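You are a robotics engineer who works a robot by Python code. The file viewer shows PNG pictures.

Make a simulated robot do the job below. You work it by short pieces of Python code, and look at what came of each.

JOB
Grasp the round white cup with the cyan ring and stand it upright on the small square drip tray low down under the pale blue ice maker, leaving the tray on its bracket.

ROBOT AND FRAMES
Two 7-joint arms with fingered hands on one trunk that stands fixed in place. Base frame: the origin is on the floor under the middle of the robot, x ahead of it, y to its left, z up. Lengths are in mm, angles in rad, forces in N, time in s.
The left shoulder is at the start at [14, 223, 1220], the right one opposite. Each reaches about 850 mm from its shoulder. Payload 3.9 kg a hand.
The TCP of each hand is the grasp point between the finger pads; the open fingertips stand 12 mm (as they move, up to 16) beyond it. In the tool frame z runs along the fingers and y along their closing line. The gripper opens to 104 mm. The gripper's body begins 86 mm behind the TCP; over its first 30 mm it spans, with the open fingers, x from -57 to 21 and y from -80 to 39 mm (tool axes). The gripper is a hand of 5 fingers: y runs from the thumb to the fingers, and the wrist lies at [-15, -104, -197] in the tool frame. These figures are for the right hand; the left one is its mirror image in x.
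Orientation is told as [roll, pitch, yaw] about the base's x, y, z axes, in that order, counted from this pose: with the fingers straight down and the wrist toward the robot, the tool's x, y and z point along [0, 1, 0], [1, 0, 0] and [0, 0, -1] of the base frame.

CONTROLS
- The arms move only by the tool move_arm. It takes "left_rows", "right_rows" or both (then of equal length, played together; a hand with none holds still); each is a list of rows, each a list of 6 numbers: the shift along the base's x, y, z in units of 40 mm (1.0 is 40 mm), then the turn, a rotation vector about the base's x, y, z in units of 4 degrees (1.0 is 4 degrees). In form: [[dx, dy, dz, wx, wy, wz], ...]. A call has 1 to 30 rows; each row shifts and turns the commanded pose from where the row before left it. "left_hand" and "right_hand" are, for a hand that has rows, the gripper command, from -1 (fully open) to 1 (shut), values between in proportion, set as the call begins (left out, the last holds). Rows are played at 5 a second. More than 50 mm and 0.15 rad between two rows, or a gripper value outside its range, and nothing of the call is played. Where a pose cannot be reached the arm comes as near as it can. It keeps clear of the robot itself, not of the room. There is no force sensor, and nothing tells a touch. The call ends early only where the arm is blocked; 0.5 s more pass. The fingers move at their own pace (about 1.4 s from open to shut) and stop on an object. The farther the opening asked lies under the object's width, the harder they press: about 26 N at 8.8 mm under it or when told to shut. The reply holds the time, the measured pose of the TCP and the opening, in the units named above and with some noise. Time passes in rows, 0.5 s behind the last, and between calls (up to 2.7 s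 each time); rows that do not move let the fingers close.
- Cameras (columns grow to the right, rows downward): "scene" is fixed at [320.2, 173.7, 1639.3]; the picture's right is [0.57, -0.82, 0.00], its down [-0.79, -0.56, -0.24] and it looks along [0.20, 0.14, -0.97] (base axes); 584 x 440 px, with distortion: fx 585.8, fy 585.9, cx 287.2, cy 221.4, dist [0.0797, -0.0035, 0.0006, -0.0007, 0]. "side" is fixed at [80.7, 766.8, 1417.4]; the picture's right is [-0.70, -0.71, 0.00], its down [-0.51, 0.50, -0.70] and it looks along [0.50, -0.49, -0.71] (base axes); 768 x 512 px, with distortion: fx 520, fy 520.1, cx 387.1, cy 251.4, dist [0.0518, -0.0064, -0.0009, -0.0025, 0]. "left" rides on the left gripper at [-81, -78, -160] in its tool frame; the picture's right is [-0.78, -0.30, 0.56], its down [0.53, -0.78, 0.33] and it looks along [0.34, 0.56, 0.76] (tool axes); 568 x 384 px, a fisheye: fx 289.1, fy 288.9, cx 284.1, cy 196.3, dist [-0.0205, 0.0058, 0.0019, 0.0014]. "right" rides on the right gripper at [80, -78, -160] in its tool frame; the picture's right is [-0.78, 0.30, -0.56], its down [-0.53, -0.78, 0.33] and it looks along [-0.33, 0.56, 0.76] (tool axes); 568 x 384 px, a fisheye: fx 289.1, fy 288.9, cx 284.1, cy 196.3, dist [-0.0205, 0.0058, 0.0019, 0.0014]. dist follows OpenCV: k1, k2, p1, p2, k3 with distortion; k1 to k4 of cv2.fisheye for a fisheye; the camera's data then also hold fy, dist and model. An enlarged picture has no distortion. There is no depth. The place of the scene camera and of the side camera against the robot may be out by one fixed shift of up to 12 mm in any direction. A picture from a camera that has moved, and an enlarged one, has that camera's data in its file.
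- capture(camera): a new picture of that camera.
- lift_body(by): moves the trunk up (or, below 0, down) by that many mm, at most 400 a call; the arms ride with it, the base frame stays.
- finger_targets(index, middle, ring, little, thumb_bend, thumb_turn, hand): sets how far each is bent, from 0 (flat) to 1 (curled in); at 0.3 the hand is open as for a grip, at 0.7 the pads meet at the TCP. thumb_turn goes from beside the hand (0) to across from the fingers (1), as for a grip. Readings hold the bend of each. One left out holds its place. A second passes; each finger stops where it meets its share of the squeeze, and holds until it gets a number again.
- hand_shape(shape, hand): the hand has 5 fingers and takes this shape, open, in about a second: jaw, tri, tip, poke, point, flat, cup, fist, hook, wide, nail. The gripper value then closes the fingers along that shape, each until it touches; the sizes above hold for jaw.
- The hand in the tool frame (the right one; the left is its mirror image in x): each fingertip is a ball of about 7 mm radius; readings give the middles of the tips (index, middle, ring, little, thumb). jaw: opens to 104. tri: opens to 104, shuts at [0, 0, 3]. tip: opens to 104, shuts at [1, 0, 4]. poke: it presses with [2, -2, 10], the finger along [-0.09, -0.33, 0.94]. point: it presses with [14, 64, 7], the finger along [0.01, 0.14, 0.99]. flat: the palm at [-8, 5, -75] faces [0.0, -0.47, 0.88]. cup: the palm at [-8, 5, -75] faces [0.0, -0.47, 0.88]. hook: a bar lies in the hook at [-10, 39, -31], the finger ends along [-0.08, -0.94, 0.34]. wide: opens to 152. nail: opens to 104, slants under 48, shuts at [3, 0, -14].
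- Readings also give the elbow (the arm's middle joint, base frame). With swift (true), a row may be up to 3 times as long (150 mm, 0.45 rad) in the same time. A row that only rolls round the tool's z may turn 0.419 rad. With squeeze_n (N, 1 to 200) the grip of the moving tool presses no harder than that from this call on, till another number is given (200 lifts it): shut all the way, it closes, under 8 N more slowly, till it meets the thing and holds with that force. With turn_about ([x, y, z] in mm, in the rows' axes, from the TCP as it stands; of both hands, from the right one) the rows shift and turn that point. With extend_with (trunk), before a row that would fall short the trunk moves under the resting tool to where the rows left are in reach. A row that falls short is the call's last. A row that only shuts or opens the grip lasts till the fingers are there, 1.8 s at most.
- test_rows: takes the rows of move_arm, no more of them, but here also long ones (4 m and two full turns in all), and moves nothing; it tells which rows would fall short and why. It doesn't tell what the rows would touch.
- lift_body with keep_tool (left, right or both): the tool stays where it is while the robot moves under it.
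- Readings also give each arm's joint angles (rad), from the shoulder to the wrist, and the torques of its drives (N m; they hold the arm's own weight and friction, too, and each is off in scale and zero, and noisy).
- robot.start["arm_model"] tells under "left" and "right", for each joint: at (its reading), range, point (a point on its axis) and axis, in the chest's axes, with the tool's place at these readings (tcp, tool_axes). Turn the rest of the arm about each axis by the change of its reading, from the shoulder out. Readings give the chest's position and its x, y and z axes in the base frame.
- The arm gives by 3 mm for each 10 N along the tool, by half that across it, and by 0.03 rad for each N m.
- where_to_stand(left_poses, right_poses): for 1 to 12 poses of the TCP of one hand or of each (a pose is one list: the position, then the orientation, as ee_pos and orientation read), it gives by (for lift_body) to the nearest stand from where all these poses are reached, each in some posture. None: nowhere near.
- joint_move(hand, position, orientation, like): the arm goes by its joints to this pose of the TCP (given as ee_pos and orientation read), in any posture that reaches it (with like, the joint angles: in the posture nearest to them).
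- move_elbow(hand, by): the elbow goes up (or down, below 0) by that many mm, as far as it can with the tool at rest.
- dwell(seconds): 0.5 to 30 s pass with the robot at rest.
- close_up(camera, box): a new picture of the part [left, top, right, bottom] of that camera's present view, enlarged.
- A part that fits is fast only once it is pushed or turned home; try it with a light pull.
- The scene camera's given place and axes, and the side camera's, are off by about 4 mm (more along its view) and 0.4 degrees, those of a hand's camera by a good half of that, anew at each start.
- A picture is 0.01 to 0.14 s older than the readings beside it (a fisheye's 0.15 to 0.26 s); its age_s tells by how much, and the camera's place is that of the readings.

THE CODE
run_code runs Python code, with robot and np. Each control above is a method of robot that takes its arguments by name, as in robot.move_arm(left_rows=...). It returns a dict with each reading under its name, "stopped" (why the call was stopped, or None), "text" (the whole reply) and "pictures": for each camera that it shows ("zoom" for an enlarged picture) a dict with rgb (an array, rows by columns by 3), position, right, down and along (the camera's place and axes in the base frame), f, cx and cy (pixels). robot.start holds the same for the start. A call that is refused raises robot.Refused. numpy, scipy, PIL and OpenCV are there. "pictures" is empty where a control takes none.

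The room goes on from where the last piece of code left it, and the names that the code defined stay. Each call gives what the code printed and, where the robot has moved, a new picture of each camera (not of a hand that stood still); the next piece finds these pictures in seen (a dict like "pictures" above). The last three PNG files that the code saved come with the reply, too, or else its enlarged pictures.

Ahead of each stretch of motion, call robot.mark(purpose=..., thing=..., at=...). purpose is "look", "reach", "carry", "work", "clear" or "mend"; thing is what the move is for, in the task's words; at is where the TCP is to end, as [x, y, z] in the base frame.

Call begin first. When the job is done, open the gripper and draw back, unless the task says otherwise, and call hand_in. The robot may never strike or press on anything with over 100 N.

Request:
begin()

```text
The code runs in /workdir/runs/start0.
time: 0.0
left_ee_pos: [356.5, 426.8, 989.9]
left_orientation: [-0.002, 0.0, 0.001]
left_finger_gap: 103.8
left_shape: jaw
left_bend: [0.3, 0.3, 0.3, 0.3, 0.3, 0.97]
left_fingertips: [[-6.0, 57.7, 3.2], [11.4, 58.4, 4.5], [28.2, 60.2, 0.2], [43.3, 56.4, -18.9], [0.3, -59.0, 2.5]]
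left_joint angles: [-0.086, 0.846, 0.522, 2.197, 0.953, -1.602, 0.171]
left_joint torques: [5.18, 10.01, 4.8, 3.02, -0.02, 0.69, 0.05]
left_elbow: [9.4, 474.5, 1007.6]
right_ee_pos: [434.3, 39.8, 989.9]
right_orientation: [-0.002, 0.0, 0.001]
right_finger_gap: 103.7
right_shape: jaw
right_bend: [0.3, 0.3, 0.3, 0.3, 0.3, 0.97]
right_fingertips: [[5.8, 58.2, 3.5], [-11.7, 59.5, 3.5], [-27.3, 59.5, 0.4], [-42.5, 56.9, -19.2], [-0.1, -59.2, 1.8]]
right_joint angles: [0.808, -0.012, -0.883, 1.894, 0.119, -1.995, 0.929]
right_joint torques: [13.47, -3.25, 3.77, 4.28, -0.59, 0.51, 0.05]
right_elbow: [253.0, -207.0, 1000.5]
trunk travel left (down, up): [-334.0, 58.0]
chest position: [-25.8, 3.3, 1218.9]
chest axes: [[0.9999, 0.0004, -0.0136], [-0.0004, 1.0, -0.0021], [0.0136, 0.0021, 0.9999]]
at 0 s; pictures: scene, right, left, side
```

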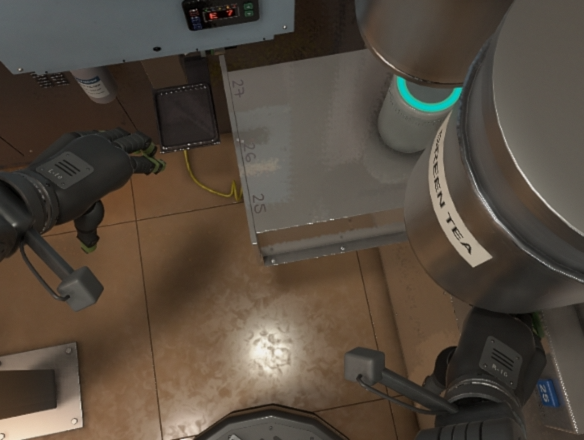

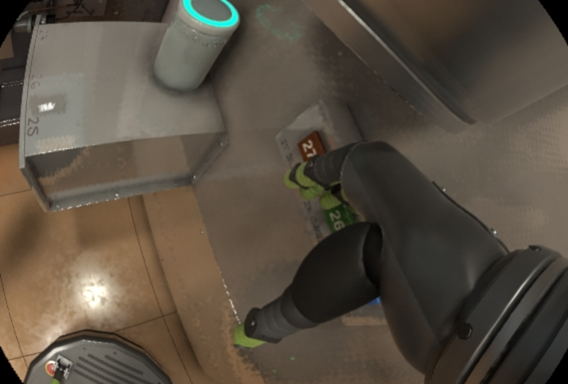

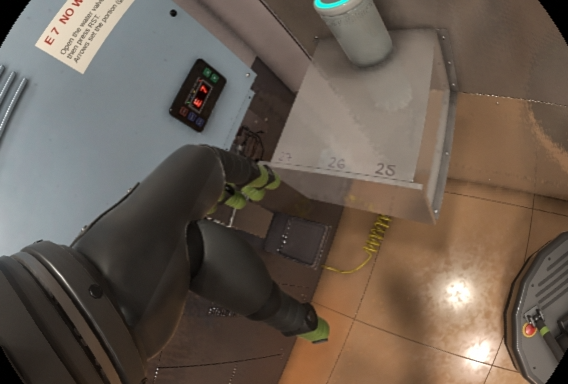

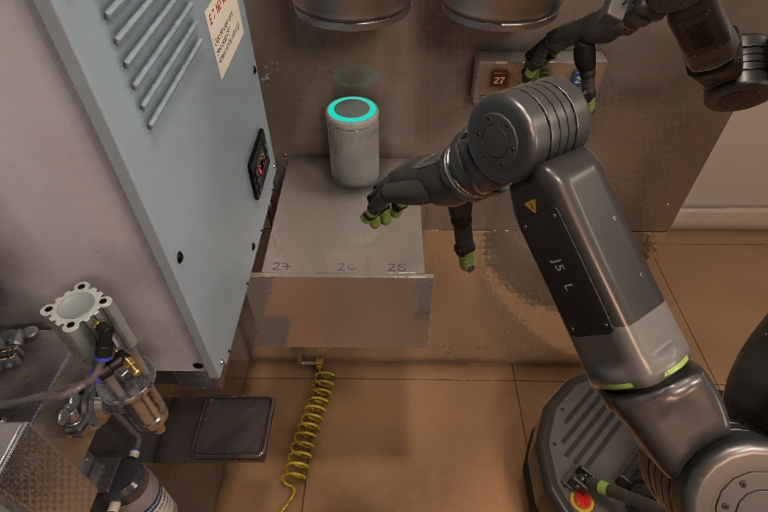

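```python
import json, cv2
from PIL import Image
S=robot.start
print(S.keys())
for k,v in S['pictures'].items():
    print(k,{a:(b if a!='rgb' else b.shape) for a,b in v.items()})
print(S['arm_model'])
for k,v in S['pictures'].items():
    Image.fromarray(v['rgb']).resize((v['rgb'].shape[1]*2,v['rgb'].shape[0]*2),Image.LANCZOS).save(f'/workdir/s_{k}.png') if k in('scene','side') else None
```

```text
dict_keys(['stopped', 'text', 'time', 'left_ee_pos', 'left_orientation', 'left_finger_gap', 'left_shape', 'left_bend', 'left_fingertips', 'left_joint angles', 'left_joint torques', 'left_elbow', 'right_ee_pos', 'right_orientation', 'right_finger_gap', 'right_shape', 'right_bend', 'right_fingertips', 'right_joint angles', 'right_joint torques', 'right_elbow', 'trunk travel left (down, up)', 'chest position', 'chest axes', 'pictures', 'arm_model'])
scene {'position': array([ 320.2,  173.7, 1639.3]), 'right': array([ 0.5743, -0.8186,  0.    ]), 'down': array([-0.7949, -0.5577, -0.239 ]), 'along': array([ 0.1957,  0.1373, -0.971 ]), 'f': 585.8, 'cx': 287.2, 'cy': 221.4, 'fy': 585.9, 'dist': array([ 0.0797, -0.0035,  0.0006, -0.0007,  0.    ]), 'model': 'radial', 'age_s': 0.089, 'rgb': (440, 584, 3)}
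right {'position': array([ 356.5,  120. , 1149.4]), 'right': array([ 0.2965, -0.7756,  0.5573]), 'down': array([-0.7763, -0.5356, -0.3323]), 'along': array([ 0.5563, -0.3341, -0.7609]), 'f': 289.1, 'cx': 284.1, 'cy': 196.3, 'fy': 288.9, 'dist': array([-0.0205,  0.0058,  0.0019,  0.0014]), 'model': 'fisheye', 'age_s': 0.223, 'rgb': (384, 568, 3)}
left {'position': array([ 278. ,  345.9, 1150.7]), 'right': array([-0.2969, -0.7762, -0.5563]), 'down': array([-0.7765,  0.5352, -0.3324]), 'along': array([ 0.5558,  0.3332, -0.7617]), 'f': 289.1, 'cx': 284.1, 'cy': 196.3, 'fy': 288.9, 'dist': array([-0.0205,  0.0058,  0.0019,  0.0014]), 'model': 'fisheye', 'age_s': 0.235, 'rgb': (384, 568, 3)}
side {'position': array([  80.7,  766.8, 1417.4]), 'right': array([-0.6996, -0.7146,  0.    ]), 'down': array([-0.5107,  0.5   , -0.6995]), 'along': array([ 0.4998, -0.4893, -0.7147]), 'f': 520.0, 'cx': 387.1, 'cy': 251.4, 'fy': 520.1, 'dist': array([ 0.0518, -0.0064, -0.0009, -0.0025,  0.    ]), 'model': 'radial', 'age_s': 0.108, 'rgb': (512, 768, 3)}
{'left': {'at': [-0.08604, 0.84614, 0.52203, 2.19737, 0.95243, -1.60274, 0.17191], 'range': [[-1.15192, 2.96706], [-0.40143, 2.56563], [-2.56563, 2.56563], [0.03491, 2.51327], [-2.86234, 2.86234], [-2.00713, 2.00713], [-3.00197, 3.00197]], 'point': [[39.8, 151.0, 0.9], [39.8, 220.5, 1.1], [34.2, 294.2, -63.7], [39.0, 472.8, -208.8], [122.1, 472.2, -155.2], [278.1, 436.7, -26.1], [311.8, 436.8, -69.6]], 'axis': [[0.0, -1.0, -0.0021], [0.9963, 0.0002, -0.0858], [0.0569, -0.7501, 0.6589], [0.4411, -0.5732, -0.6906], [-0.7589, 0.1726, -0.6279], [-0.1347, -0.985, -0.1079], [-0.6126, -0.0028, 0.7904]], 'slides': [False, False, False, False, False, False, False], 'tcp': [385.2, 422.3, -222.0], 'tool_axes': [[-0.0005, 1.0, 0.0032], [0.9999, 0.0004,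 0.0136], [0.0136, 0.0032, -0.9999]]}, 'right': {'at': [0.80844, -0.01169, -0.88383, 1.89403, 0.11921, -1.99456, 0.92904], 'range': [[-1.15192, 2.96706], [-0.40143, 2.56563], [-2.56563, 2.56563], [0.03491, 2.51327], [-2.86234, 2.86234], [-2.00713, 2.00713], [-3.00197, 3.00197]], 'point': [[39.8, -156.1, 0.3], [39.8, -225.6, 0.1], [110.9, -224.3, -67.7], [285.3, -205.9, -216.7], [319.2, -130.3, -162.8], [356.0, 19.5, -26.8], [389.7, 19.6, -70.3]], 'axis': [[0.0, -1.0, -0.0021], [-0.6905, 0.0015, -0.7233], [0.7233, 0.0131, -0.6905], [0.5393, -0.6352, 0.5529], [0.1794, 0.7281, 0.6616], [0.6333, -0.6001, 0.4887], [0.6125, 0.0026, -0.7905]], 'slides': [False, False, False, False, False, False, False], 'tcp': [463.1, 35.1, -222.6], 'tool_axes': [[-0.0001, 1.0, 0.0032], [0.9999, 0.0001, 0.0134], [0.0134, 0.0032, -0.9999]]}}
at 0 s; pictures: s_scene.png, s_side.png
```

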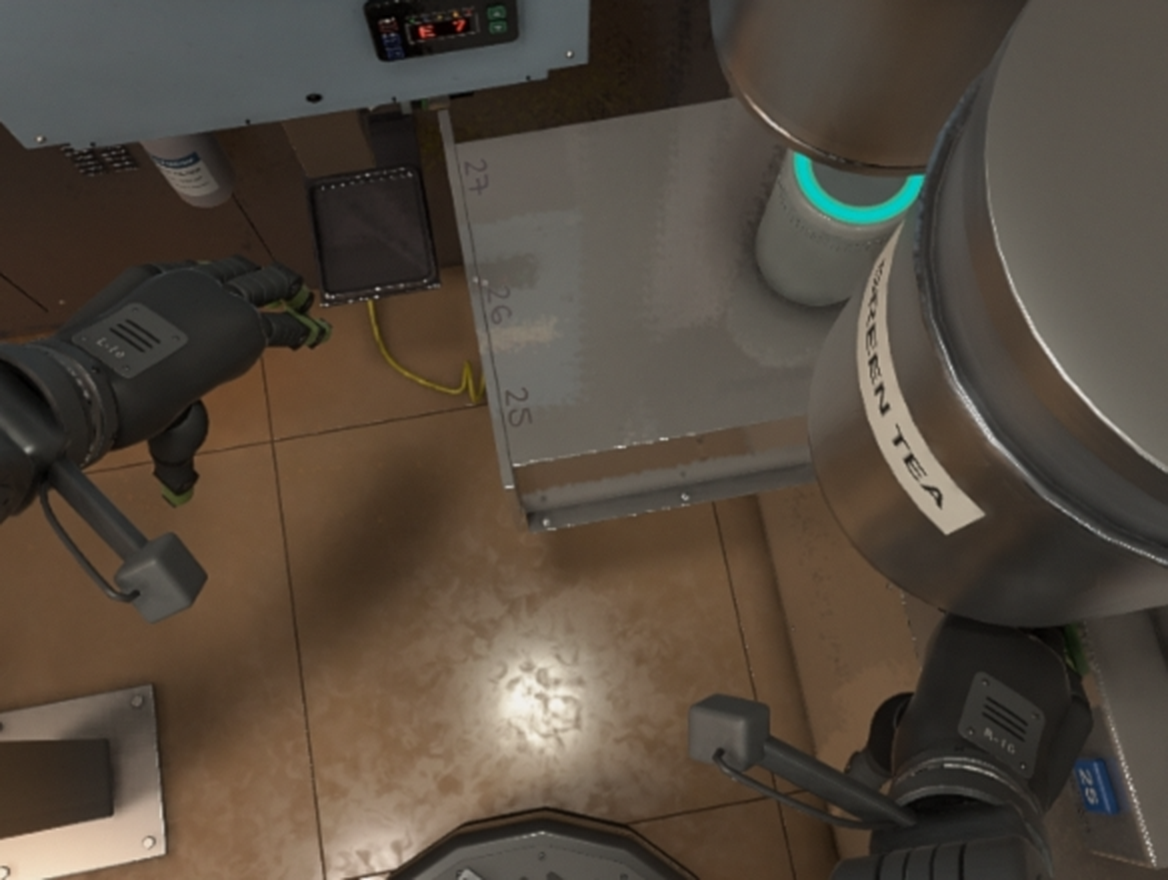

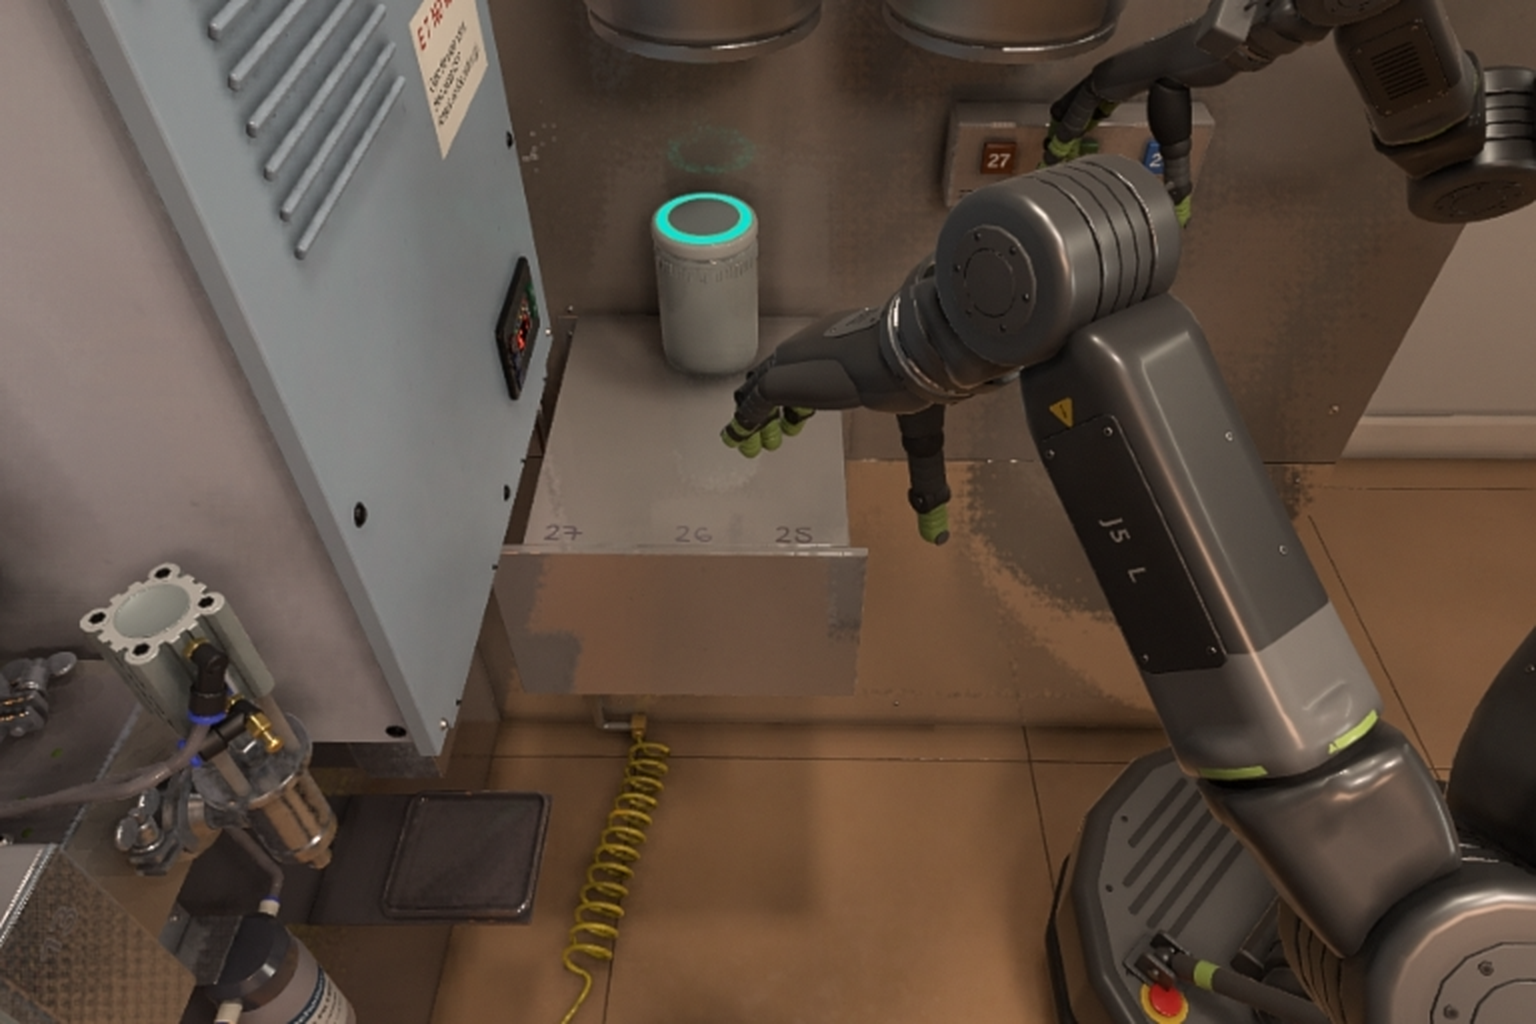

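```python
Z={}
def zoom(name,cam,box):
    r=robot.close_up(camera=cam,box=box)
    p=r['pictures']['zoom'] if 'zoom' in r['pictures'] else list(r['pictures'].values())[0]
    Z[name]=p
    Image.fromarray(p['rgb']).save(f'/workdir/z_{name}.png')
    print(name,{a:(b if a!='rgb' else b.shape) for a,b in p.items()})
    return p
zoom('side_cup','side',[295,80,415,200])
zoom('side_tray','side',[170,370,300,490])
zoom('scene_tray','scene',[130,50,250,170])
```

```text
side_cup {'position': array([  80.7,  766.8, 1417.4]), 'right': array([-0.6996, -0.7146,  0.    ]), 'down': array([-0.5107,  0.5   , -0.6995]), 'along': array([ 0.4998, -0.4893, -0.7147]), 'f': 2235.1, 'cx': 521.1, 'cy': 732.1, 'age_s': 0.108, 'rgb': (512, 768, 3)}
side_tray {'position': array([  80.7,  766.8, 1417.4]), 'right': array([-0.6996, -0.7146,  0.    ]), 'down': array([-0.5107,  0.5   , -0.6995]), 'along': array([ 0.4998, -0.4893, -0.7147]), 'f': 2242.7, 'cx': 1030.6, 'cy': -505.5, 'age_s': 0.108, 'rgb': (512, 768, 3)}
scene_tray {'position': array([ 320.2,  173.7, 1639.3]), 'right': array([ 0.5743, -0.8186,  0.    ]), 'down': array([-0.7949, -0.5577, -0.239 ]), 'along': array([ 0.1957,  0.1373, -0.971 ]), 'f': 2177.2, 'cx': 650.5, 'cy': 632.6, 'age_s': 0.089, 'rgb': (443, 584, 3)}
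at 0 s; pictures: z_side_cup.png, z_side_tray.png, z_scene_tray.png
```

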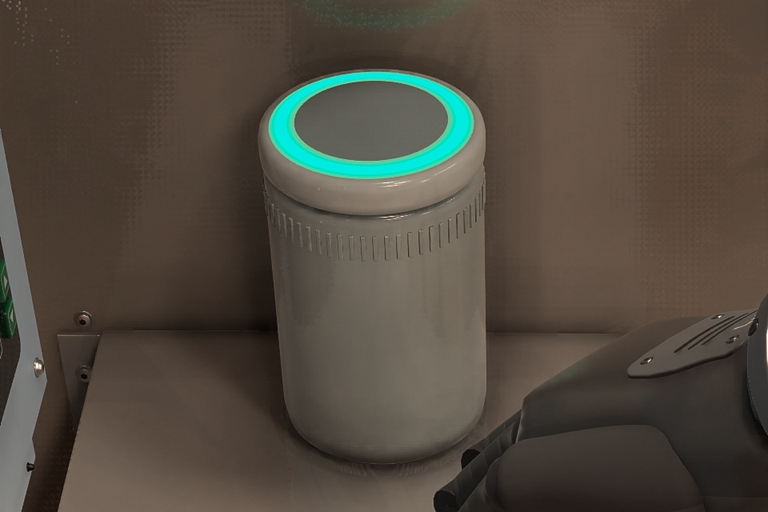

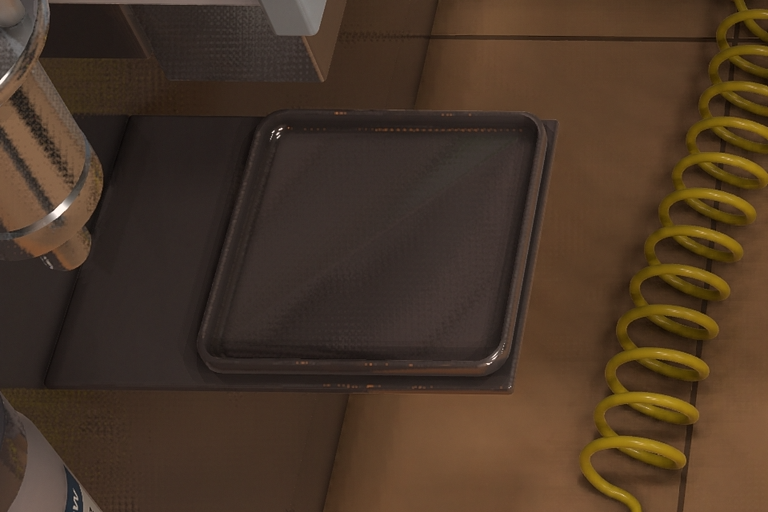

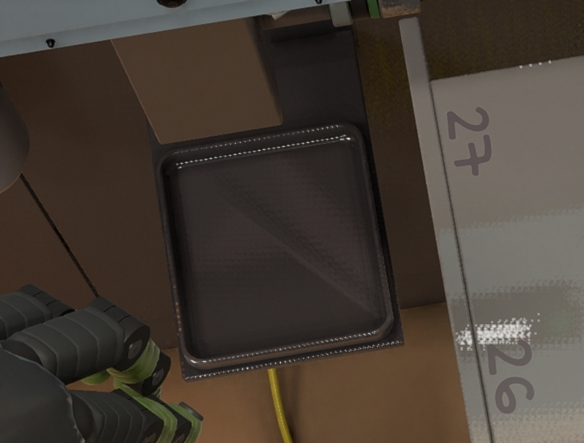

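```python
zoom('scene_cup','scene',[360,50,480,170])
zoom('right_cup','right',[130,0,270,110])
zoom('left_cup','left',[290,0,420,90])
```

```text
scene_cup {'position': array([ 320.2,  173.7, 1639.3]), 'right': array([ 0.5743, -0.8186,  0.    ]), 'down': array([-0.7949, -0.5577, -0.239 ]), 'along': array([ 0.1957,  0.1373, -0.971 ]), 'f': 2177.2, 'cx': -197.8, 'cy': 632.4, 'age_s': 0.089, 'rgb': (443, 584, 3)}
right_cup {'position': array([ 356.5,  120. , 1149.4]), 'right': array([ 0.2965, -0.7756,  0.5573]), 'down': array([-0.7763, -0.5356, -0.3323]), 'along': array([ 0.5563, -0.3341, -0.7609]), 'f': 827.9, 'cx': 609.6, 'cy': 800.3, 'age_s': 0.223, 'rgb': (568, 568, 3)}
left_cup {'position': array([ 278. ,  345.9, 1150.7]), 'right': array([-0.2969, -0.7762, -0.5563]), 'down': array([-0.7765,  0.5352, -0.3324]), 'along': array([ 0.5558,  0.3332, -0.7617]), 'f': 935.8, 'cx': -20.2, 'cy': 889.6, 'age_s': 0.235, 'rgb': (568, 568, 3)}
at 0 s; pictures: z_scene_cup.png, z_right_cup.png, z_left_cup.png
```

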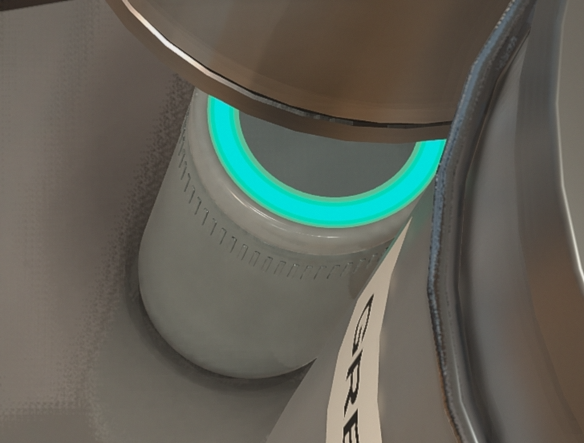

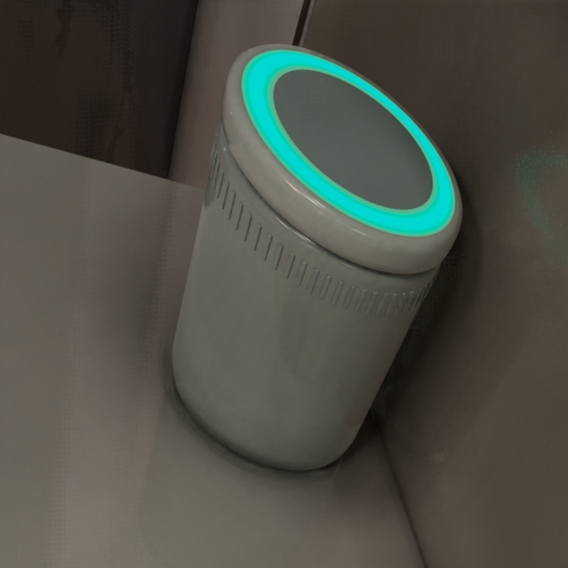

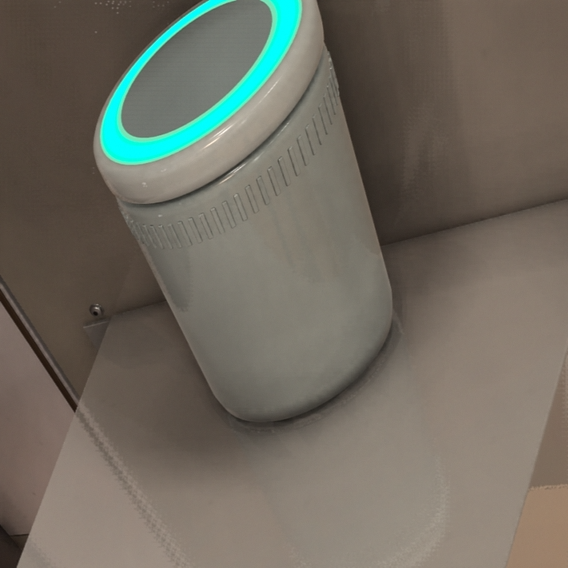

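```python
zoom('left_tray','left',[220,180,360,290])
zoom('side_under','side',[60,280,340,512])
zoom('scene_under','scene',[0,0,300,200])
```

```text
left_tray {'position': array([ 278. ,  345.9, 1150.7]), 'right': array([-0.2969, -0.7762, -0.5563]), 'down': array([-0.7765,  0.5352, -0.3324]), 'along': array([ 0.5558,  0.3332, -0.7617]), 'f': 1103.4, 'cx': 259.0, 'cy': 124.9, 'age_s': 0.235, 'rgb': (568, 568, 3)}
side_under {'position': array([  80.7,  766.8, 1417.4]), 'right': array([-0.6996, -0.7146,  0.    ]), 'down': array([-0.5107,  0.5   , -0.6995]), 'along': array([ 0.4998, -0.4893, -0.7147]), 'f': 1161.0, 'cx': 792.3, 'cy': -63.0, 'age_s': 0.108, 'rgb': (512, 768, 3)}
scene_under {'position': array([ 320.2,  173.7, 1639.3]), 'right': array([ 0.5743, -0.8186,  0.    ]), 'down': array([-0.7949, -0.5577, -0.239 ]), 'along': array([ 0.1957,  0.1373, -0.971 ]), 'f': 1161.5, 'cx': 558.6, 'cy': 439.6, 'age_s': 0.089, 'rgb': (443, 584, 3)}
at 0 s; pictures: z_left_tray.png, z_side_under.png, z_scene_under.png
```

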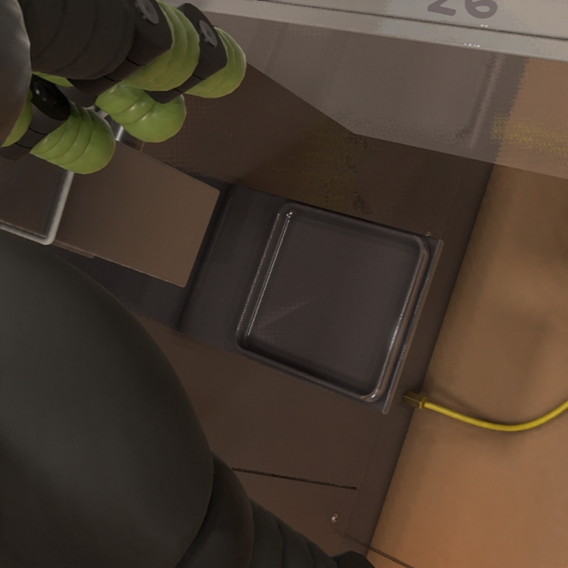

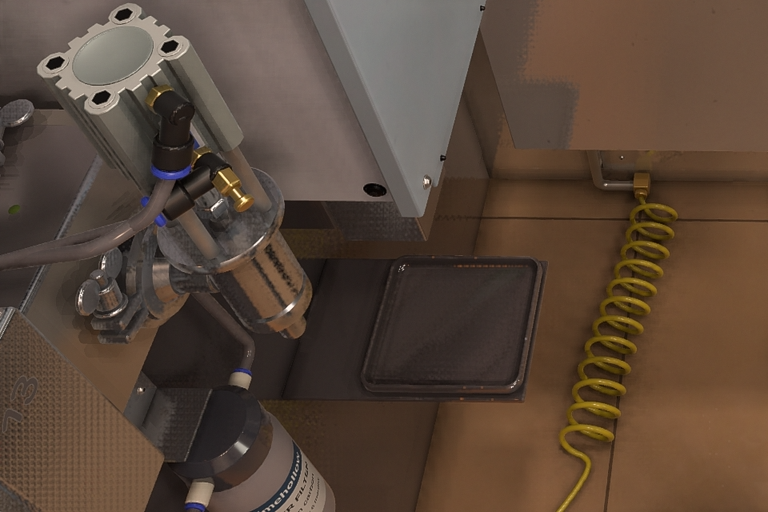

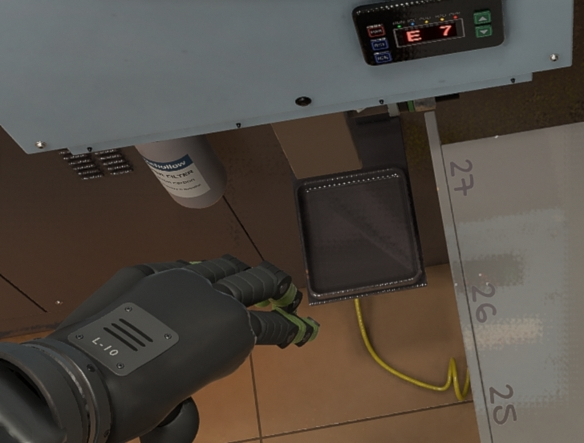

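```python
def ray(p,uv):
    u,v=uv
    if 'dist' in p and p.get('model') is not None:
        K=np.array([[p['f'],0,p['cx']],[0,p.get('fy',p['f']),p['cy']],[0,0,1]])
        pt=np.array([[[u,v]]],float)
        if p['model']=='fisheye':
            x,y=cv2.fisheye.undistortPoints(pt,K,np.array(p['dist'],float))[0,0]
        else:
            x,y=cv2.undistortPoints(pt,K,np.array(p['dist'],float))[0,0]
    else:
        x=(u-p['cx'])/p['f'];y=(v-p['cy'])/p['f']
    d=np.array(p['along'])+x*np.array(p['right'])+y*np.array(p['down'])
    return np.array(p['position'],float),d/np.linalg.norm(d)
def proj(p,P):
    P=np.atleast_2d(np.array(P,float))-p['position']
    c=np.stack([P@p['right'],P@p['down'],P@p['along']],1)
    K=np.array([[p['f'],0,p['cx']],[0,p.get('fy',p['f']),p['cy']],[0,0,1]])
    if 'dist' in p and p.get('model') is not None:
        if p['model']=='fisheye':
            r=np.hypot(c[:,0],c[:,1]);th=np.arctan2(r,c[:,2]);k=p['dist']
            td=th*(1+k[0]*th**2+k[1]*th**4+k[2]*th**6+k[3]*th**8)
            return np.stack([p['cx']+p['f']*td*c[:,0]/r,p['cy']+p['fy']*td*c[:,1]/r],1)
        return cv2.projectPoints(c,np.zeros(3),np.zeros(3),K,np.array(p['dist'],float))[0][:,0]
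    return np.stack([p['cx']+p['f']*c[:,0]/c[:,2],p['cy']+p['f']*c[:,1]/c[:,2]],1)
def tri(*obs,pr=True,name=''):
    A=np.zeros((3,3));b=np.zeros(3);R=[]
    for p,uv in obs:
        if isinstance(p,str): p=Z[p]
        o,d=ray(p,uv);M=np.eye(3)-np.outer(d,d);A+=M;b+=M@o;R.append((o,M))
    X=np.linalg.solve(A,b)
    if pr: print(name,X.round(1),'res',[round(float(np.linalg.norm(M@(X-o))),1) for o,M in R])
    return X
def onz(p,uv,z):
    if isinstance(p,str): p=Z[p]
    o,d=ray(p,uv);return o+d*(z-o[2])/d[2]
for k in S['pictures']: Z[k]=S['pictures'][k]
# bracket front corners
a=tri(('side_tray',(559,120)),('scene_tray',(404,343)),('left_tray',(443,240)),name='brk front right')
b=tri(('side_tray',(514,392)),('scene_tray',(185,380)),('left_tray',(387,413)),name='brk front left')
print(np.linalg.norm(a-b))
c1=tri(('side_tray',(540,116)),('scene_tray',(388,333)),('left_tray',(428,241)),name='tray fr')
c2=tri(('side_tray',(503,368)),('scene_tray',(189,363)),('left_tray',(378,398)),name='tray fl')
c3=tri(('side_tray',(202,362)),('scene_tray',(163,153)),('left_tray',(238,345)),name='tray bl')
c4=tri(('side_tray',(268,114)),('scene_tray',(355,127)),('left_tray',(287,204)),name='tray br')
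print((c1+c2+c3+c4)/4)
top=tri(('side_cup',(371,122)),('right_cup',(352,141)),name='cup top')
```

```text
brk front right [617.5 554.9 448.3] res [0.8, 4.8, 4.7]
brk front left [526.8 645.9 445.6] res [0.8, 5.1, 4.4]
128.45826356457638
tray fr [615.8 562.1 462. ] res [2.3, 3.9, 5.1]
tray fl [534.6 644.6 456.6] res [1.2, 6.2, 5.1]
tray bl [628.1 737.7 456.2] res [2.0, 7.3, 5.8]
tray br [706.7 654.  462.3] res [1.7, 5.4, 5.6]
[621.28484273 649.59708603 459.25049172]
cup top [716.7 230.5 929.1] res [2.2, 2.2]
at 0 s; pictures: none, as the robot has not moved
```

```python
zoom('side_shelf','side',[230,130,450,360])
zoom('scene_shelf','scene',[200,30,420,280])
zoom('left_shelf','left',[240,10,470,240])
```

```text
side_shelf {'position': array([  80.7,  766.8, 1417.4]), 'right': array([-0.6996, -0.7146,  0.    ]), 'down': array([-0.5107,  0.5   , -0.6995]), 'along': array([ 0.4998, -0.4893, -0.7147]), 'f': 1161.0, 'cx': 487.9, 'cy': 270.0, 'age_s': 0.108, 'rgb': (512, 768, 3)}
scene_shelf {'position': array([ 320.2,  173.7, 1639.3]), 'right': array([ 0.5743, -0.8186,  0.    ]), 'down': array([-0.7949, -0.5577, -0.239 ]), 'along': array([ 0.1957,  0.1373, -0.971 ]), 'f': 1044.5, 'cx': 251.5, 'cy': 338.4, 'age_s': 0.089, 'rgb': (443, 584, 3)}
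left_shelf {'position': array([ 278. ,  345.9, 1150.7]), 'right': array([-0.2969, -0.7762, -0.5563]), 'down': array([-0.7765,  0.5352, -0.3324]), 'along': array([ 0.5558,  0.3332, -0.7617]), 'f': 510.7, 'cx': 92.8, 'cy': 475.9, 'age_s': 0.235, 'rgb': (568, 568, 3)}
at 0 s; pictures: z_side_shelf.png, z_scene_shelf.png, z_left_shelf.png
```

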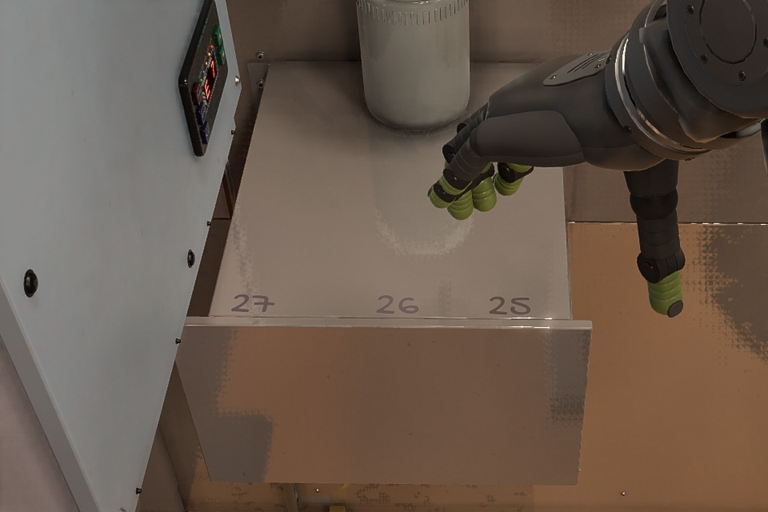

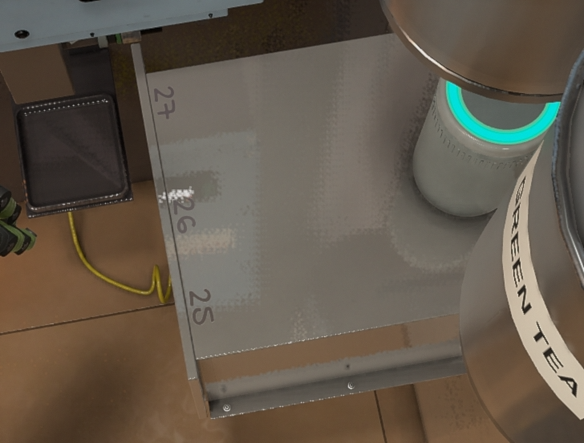

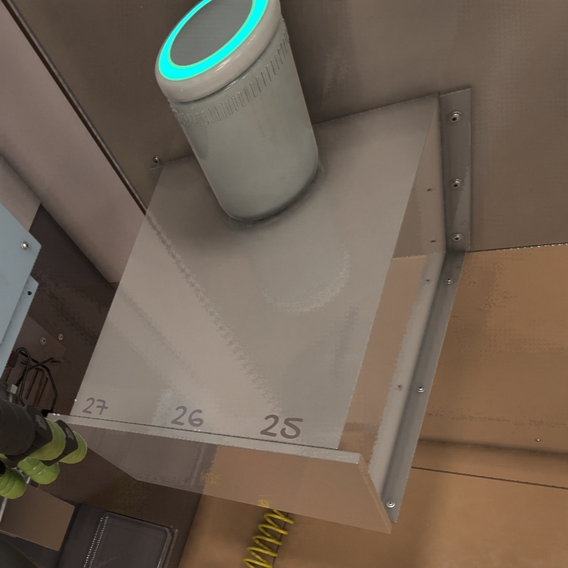

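```python
zoom('right_shelf','right',[0,10,250,230])
zoom('side_urn','side',[260,0,600,130])
zoom('left_ice','left',[140,30,300,190])
```

```text
right_shelf {'position': array([ 356.5,  120. , 1149.4]), 'right': array([ 0.2965, -0.7756,  0.5573]), 'down': array([-0.7763, -0.5356, -0.3323]), 'along': array([ 0.5563, -0.3341, -0.7609]), 'f': 243.9, 'cx': 522.9, 'cy': 522.9, 'age_s': 0.223, 'rgb': (568, 568, 3)}
side_urn {'position': array([  80.7,  766.8, 1417.4]), 'right': array([-0.6996, -0.7146,  0.    ]), 'down': array([-0.5107,  0.5   , -0.6995]), 'along': array([ 0.4998, -0.4893, -0.7147]), 'f': 1184.3, 'cx': 286.9, 'cy': 589.7, 'age_s': 0.108, 'rgb': (512, 768, 3)}
left_ice {'position': array([ 278. ,  345.9, 1150.7]), 'right': array([-0.2969, -0.7762, -0.5563]), 'down': array([-0.7765,  0.5352, -0.3324]), 'along': array([ 0.5558,  0.3332, -0.7617]), 'f': 800.9, 'cx': 512.3, 'cy': 585.2, 'age_s': 0.235, 'rgb': (568, 568, 3)}
at 0 s; pictures: z_right_shelf.png, z_side_urn.png, z_left_ice.png
```

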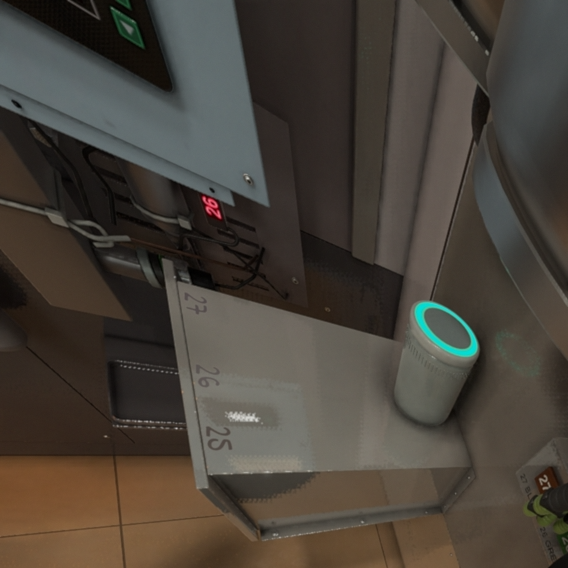

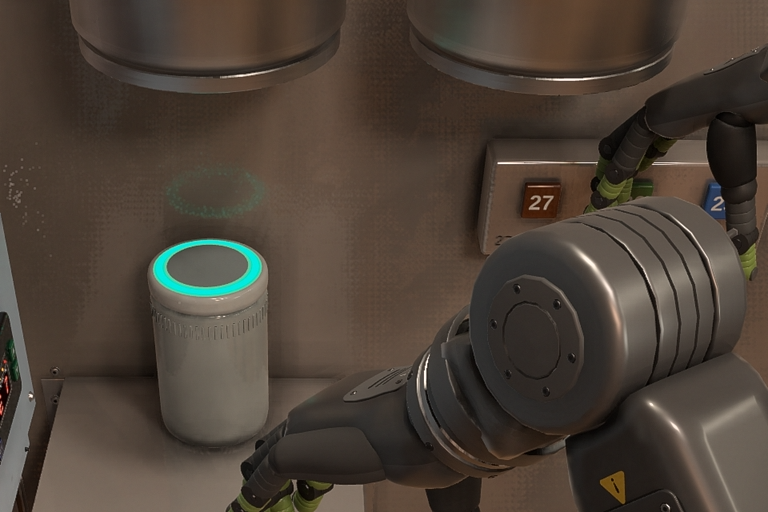

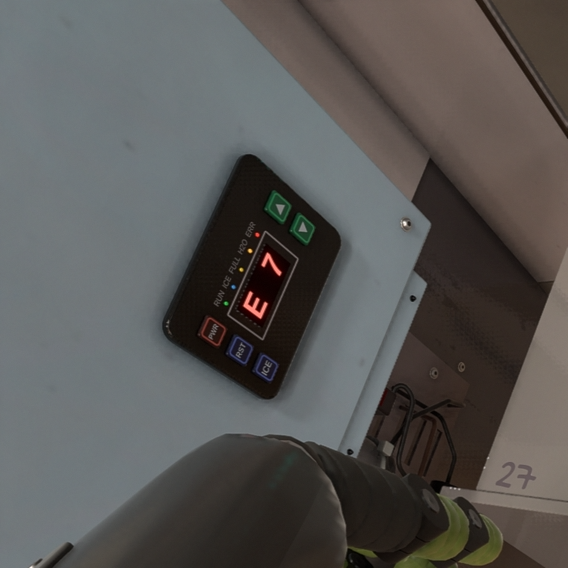

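```python
from scipy.optimize import least_squares
from scipy.spatial.transform import Rotation as Rot
def camof(n): return n.split('_')[0]
L={
'brk_fr':[('side_tray',(559,120)),('scene_tray',(404,343)),('left_tray',(443,240))],
'brk_fl':[('side_tray',(514,392)),('scene_tray',(185,380)),('left_tray',(387,413))],
'cup_top':[('side_cup',(371,122)),('right_cup',(352,141))],
'ice_screwR':[('side_shelf',(237,79)),('scene_under',(554,57)),('left_ice',(406,224)),('right_shelf',(248,179))],
'ice_smallR':[('side_shelf',(233,131)),('scene_under',(513,80)),('left_ice',(413,298)),('right_shelf',(215,190))],
'ice_small2':[('side_shelf',(208,223)),('scene_under',(381,102)),('left_ice',(350,452)),('right_shelf',(16,103))],
'lip_topR_out':[('side_shelf',(592,328)),('scene_shelf',(189,379)),('left_shelf',(358,463)),('right_shelf',(197,490))],
'shelf_screw1':[('scene_shelf',(227,408)),('left_shelf',(391,505)),('right_shelf',(272,531))],
'shelf_screw2':[('scene_shelf',(350,386)),('left_shelf',(421,389))],
'wall_screw':[('side_cup',(85,319)),('left_cup',(96,311))],
'shelf_backL':[('side_cup',(102,333)),('left_cup',(111,318))],
'n25':[('side_shelf',(509,305)),('scene_shelf',(202,307)),('left_shelf',(281,427)),('right_shelf',(218,439))],
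'n26':[('side_shelf',(397,305)),('scene_shelf',(183,216)),('left_shelf',(188,417)),('right_shelf',(207,377))],
'n27':[('side_shelf',(253,303)),('scene_shelf',(163,102)),('left_shelf',(96,406)),('right_shelf',(196,304)),('left_ice',(516,475))],
'btn_dn':[('scene_under',(483,32)),('left_ice',(302,228)),('right_shelf',(128,29))],
'ice_screwL':[('side_under',(427,181)),('scene_under',(41,145))],
'ice_hole':[('side_shelf',(190,258)),('scene_under',(303,101))],
}
for k,v in L.items(): tri(*v,name=k)
```

```text
brk_fr [617.5 554.9 448.3] res [0.8, 4.8, 4.7]
brk_fl [526.8 645.9 445.6] res [0.8, 5.1, 4.4]
cup_top [716.7 230.5 929.1] res [2.2, 2.2]
ice_screwR [677.2 429.8 928.3] res [2.8, 5.3, 4.6, 4.2]
ice_smallR [658.7 451.  905.1] res [2.3, 4.6, 4.6, 2.6]
ice_small2 [591.6 516.8 905.5] res [2.3, 4.5, 4.7, 4.2]
lip_topR_out [429.4 317.1 779.1] res [1.6, 5.3, 1.5, 5.7]
shelf_screw1 [451.6 301.5 594.5] res [5.6, 3.4, 3.2]
shelf_screw2 [549.  209.2 576.8] res [3.1, 3.1]
wall_screw [868.8 289.7 783.4] res [2.2, 2.2]
shelf_backL [863.7 284.7 775.6] res [1.9, 1.9]
n25 [486.6 345.4 780. ] res [2.3, 5.0, 2.2, 5.4]
n26 [544.8 405.3 780.1] res [2.4, 4.4, 3.1, 4.7]
n27 [621.8 481.1 779.7] res [2.4, 6.1, 3.9, 4.0, 3.0]
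btn_dn [641.1 459.7 979.9] res [3.8, 4.0, 4.3]
ice_screwL [430.1 676.5 927.2] res [0.8, 0.8]
ice_hole [556.6 551.7 927.4] res [1.5, 1.5]
at 0 s; pictures: none, as the robot has not moved
```

```python
R0=np.array([[0,1,0],[1,0,0],[0,0,-1]],float).T  # columns: tool x,y,z
def Rof(o): return Rot.from_euler('xyz',o).as_matrix()@R0
def oof(R): return Rot.from_matrix(R@R0.T).as_euler('xyz')
def tips(r,h): return np.array(r[h+'_ee_pos'])+np.array(r[h+'_fingertips'])@Rof(r[h+'_orientation']).T
def draw(name,pts,out,col=(255,0,0),rad=3,base=None):
    p=Z[name] if isinstance(name,str) else name
    im=np.ascontiguousarray(p['rgb'].copy() if base is None else base)
    for q in proj(p,pts):
        if np.all(np.isfinite(q)) and abs(q).max()<1e4: cv2.circle(im,(int(round(q[0])),int(round(q[1]))),rad,col,-1)
    if out: Image.fromarray(im).save(out)
    return im
zoom('side_lh','side',[350,180,490,280])
zoom('scene_lh','scene',[60,120,190,260])
zoom('side_rh','side',[510,35,620,125])
draw('side_lh',tips(S,'left'),'/workdir/a.png')
draw('scene_lh',tips(S,'left'),'/workdir/b.png')
draw('side_rh',tips(S,'right'),'/workdir/c.png')
print(proj(Z['side_lh'],tips(S,'left')),proj(Z['scene_lh'],tips(S,'left')),proj(Z['side_rh'],tips(S,'right')))
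```

```text
side_lh {'position': array([  80.7,  766.8, 1417.4]), 'right': array([-0.6996, -0.7146,  0.    ]), 'down': array([-0.5107,  0.5   , -0.6995]), 'along': array([ 0.4998, -0.4893, -0.7147]), 'f': 2666.2, 'cx': 215.3, 'cy': 365.4, 'age_s': 0.108, 'rgb': (512, 768, 3)}
scene_lh {'position': array([ 320.2,  173.7, 1639.3]), 'right': array([ 0.5743, -0.8186,  0.    ]), 'down': array([-0.7949, -0.5577, -0.239 ]), 'along': array([ 0.1957,  0.1373, -0.971 ]), 'f': 1860.9, 'cx': 801.9, 'cy': 320.5, 'age_s': 0.089, 'rgb': (443, 584, 3)}
side_rh {'position': array([  80.7,  766.8, 1417.4]), 'right': array([-0.6996, -0.7146,  0.    ]), 'down': array([-0.5107,  0.5   , -0.6995]), 'along': array([ 0.4998, -0.4893, -0.7147]), 'f': 2988.2, 'cx': -629.1, 'cy': 1229.4, 'age_s': 0.108, 'rgb': (512, 768, 3)}
[[272.84303768 191.33316112]
 [219.42125935 228.24588123]
 [163.0283971  245.1755925 ]
 [125.03639776 223.70297787]
 [632.79434657 457.87596307]] [[399.52302665 166.97948809]
 [364.38726881 141.05072134]
 [329.00866985 108.72880392]
 [276.47308298  75.67451988]
 [183.54807753 411.85166196]] [[154.36667734 300.63470844]
 [185.65674302 278.1575963 ]
 [218.41035544 250.09633907]
 [269.33757246 172.83372298]
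 [528.40397842 441.03538069]]
at 0 s; pictures: a.png, b.png, c.png
```

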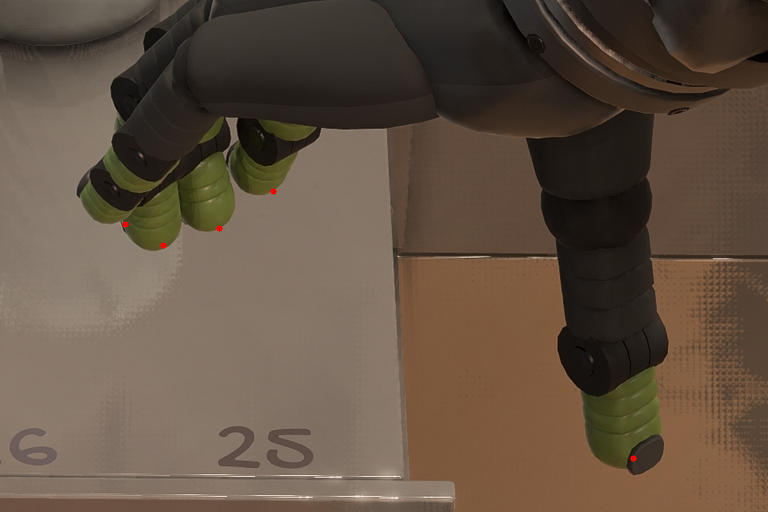

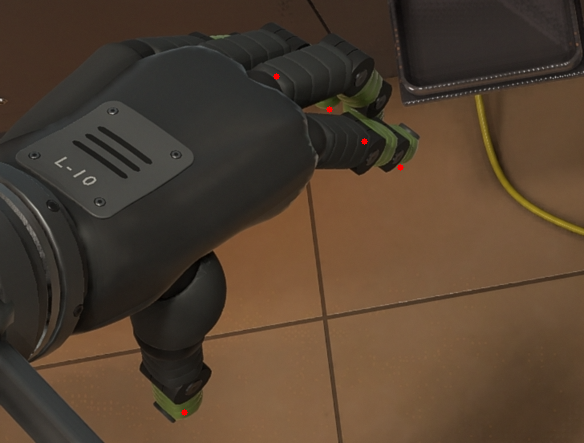

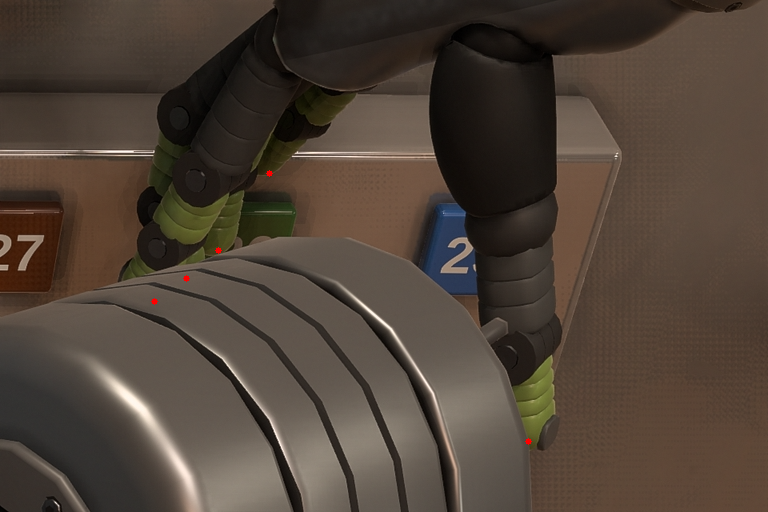

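```python
tl=tips(S,'left');tr_=tips(S,'right')
KN=[('side_lh',(257,168),tl[0]),('side_lh',(207,205),tl[1]),('side_lh',(154,222),tl[2]),('side_lh',(106,200),tl[3]),('side_lh',(620,437),tl[4]),('scene_lh',(177,402),tl[4]),('side_rh',(527,421),tr_[4])]
cams=['scene','side','left','right']
def corr(p,c,x):
    i=cams.index(c);q=dict(p)
    dp=x[3+6*i:6+6*i];w=x[6+6*i:9+6*i]
    A=np.stack([p['right'],p['down'],p['along']],1).astype(float)
    A2=A@Rot.from_rotvec(w).as_matrix()
    q['position']=np.array(p['position'])+A@dp+(x[:3] if i<2 else 0)
    q['right'],q['down'],q['along']=A2.T
    return q
def resid(x,LL,ret=False):
    r=list(x[:3]/6)
    for i in range(4):
        s=1 if i<2 else .6
        r+=list(x[3+6*i:6+6*i]/(np.array([2.5,2.5,4])*s))+list(x[6+6*i:9+6*i]/(np.radians(.3)*s))
    P={}
    for k,v in LL.items():
        ob=[(corr(Z[n],camof(n),x),uv) for n,uv in v]
        X=tri(*ob,pr=False);P[k]=X
        for p,uv in ob:
            o,d=ray(p,uv);e=(X-o)-d*((X-o)@d);r+=list(e/0.9)
    for n,uv,X in KN:
        o,d=ray(corr(Z[n],camof(n),x),uv);e=(X-o)-d*((X-o)@d);r+=list(e/1.8)
    return P if ret else np.array(r)
sol=least_squares(resid,np.zeros(27),args=(L,),loss='soft_l1',x_scale=np.r_[[5]*3,([3]*3+[.005]*3)*4]);xc=sol.x
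print(xc[:3].round(1),xc[3:].reshape(4,6).round(4))
s2=np.sqrt(.5)
U=np.array([s2,s2,0]);V=np.array([-s2,s2,0]);W=np.array([0,0,1.])
RM=np.stack([U,V,W],1)
def room(P): return np.array(P)@RM
def base(q): return np.array(q,float)@RM.T
def C(n): return corr(Z[n],camof(n),xc)
def T(*obs,name=''):
    X=tri(*[(C(n),uv) for n,uv in obs],name=name);print('    room',room(X).round(1));return X
P={k:T(*v,name=k) for k,v in L.items()}
```

```text
[-3.5  0.3 -7. ] [[-8.1390e-01 -2.8550e-01  3.5578e+00 -3.0000e-03  1.4000e-03  4.6000e-03]
 [ 1.0752e+00 -2.9220e-01  1.9400e-01  2.5000e-03 -8.0000e-04  7.0000e-04]
 [ 8.5370e-01  2.6900e-01 -1.5970e+00 -1.2000e-03 -2.7000e-03  1.4000e-03]
 [ 1.9280e-01 -1.1052e+00  4.4576e+00 -8.0000e-04  1.9000e-03 -1.6000e-03]]
brk_fr [613.5 553.4 447.7] res [0.4, 0.4, 0.4]
    room [825.1 -42.5 447.7]
brk_fl [523.4 644.2 445. ] res [0.4, 0.6, 0.2]
    room [825.6  85.4 445. ]
cup_top [716.1 228.3 925.6] res [0.1, 0.1]
    room [ 667.8 -344.9  925.6]
ice_screwR [674.3 427.4 925.8] res [0.3, 0.5, 0.5, 0.3]
    room [ 779.  -174.6  925.8]
ice_smallR [656.2 448.7 902.4] res [0.6, 0.4, 0.8, 1.6]
    room [ 781.2 -146.7  902.4]
ice_small2 [590.  514.7 902.2] res [0.3, 0.5, 0.1, 0.4]
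    room [781.1 -53.2 902.2]
lip_topR_out [428.7 315.9 773.9] res [0.2, 1.1, 0.5, 1.4]
    room [526.5 -79.7 773.9]
shelf_screw1 [451.5 300.7 587.3] res [2.2, 2.2, 2.7]
    room [ 531.9 -106.7  587.3]
shelf_screw2 [542.7 209.3 582. ] res [0.2, 0.2]
    room [ 531.7 -235.8  582. ]
wall_screw [861.8 291.2 785.1] res [0.1, 0.1]
    room [ 815.3 -403.5  785.1]
shelf_backL [856.8 286.2 777.3] res [0.2, 0.2]
    room [ 808.2 -403.5  777.3]
n25 [485.8 344.1 775.5] res [0.5, 0.8, 0.5, 1.1]
    room [ 586.8 -100.2  775.5]
n26 [543.7 403.8 776.2] res [0.5, 0.6, 0.6, 0.7]
    room [670.  -98.9 776.2]
n27 [620.3 479.7 777.3] res [0.2, 1.3, 0.7, 0.5, 0.7]
    room [777.8 -99.4 777.3]
btn_dn [636.3 454.8 979.8] res [0.3, 0.4, 0.3]
    room [ 771.5 -128.3  979.8]
ice_screwL [428.1 674.4 918.9] res [0.1, 0.1]
    room [779.6 174.2 918.9]
ice_hole [553.6 549.4 920.4] res [0.0, 0.0]
    room [779.9  -2.9 920.4]
at 0 s; pictures: none, as the robot has not moved
```

```python
zoom('right_box','right',[250,80,410,240])
zoom('scene_box','scene',[470,290,584,440])
zoom('side_box','side',[455,30,625,130])
```

```text
right_box {'position': array([ 356.5,  120. , 1149.4]), 'right': array([ 0.2965, -0.7756,  0.5573]), 'down': array([-0.7763, -0.5356, -0.3323]), 'along': array([ 0.5563, -0.3341, -0.7609]), 'f': 909.2, 'cx': 114.2, 'cy': 419.1, 'age_s': 0.223, 'rgb': (568, 568, 3)}
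scene_box {'position': array([ 320.2,  173.7, 1639.3]), 'right': array([ 0.5743, -0.8186,  0.    ]), 'down': array([-0.7949, -0.5577, -0.239 ]), 'along': array([ 0.1957,  0.1373, -0.971 ]), 'f': 1759.5, 'cx': -294.5, 'cy': -201.9, 'age_s': 0.089, 'rgb': (443, 584, 3)}
side_box {'position': array([  80.7,  766.8, 1417.4]), 'right': array([-0.6996, -0.7146,  0.    ]), 'down': array([-0.5107,  0.5   , -0.6995]), 'along': array([ 0.4998, -0.4893, -0.7147]), 'f': 2375.0, 'cx': -308.3, 'cy': 1030.0, 'age_s': 0.108, 'rgb': (512, 768, 3)}
at 0 s; pictures: z_right_box.png, z_scene_box.png, z_side_box.png
```

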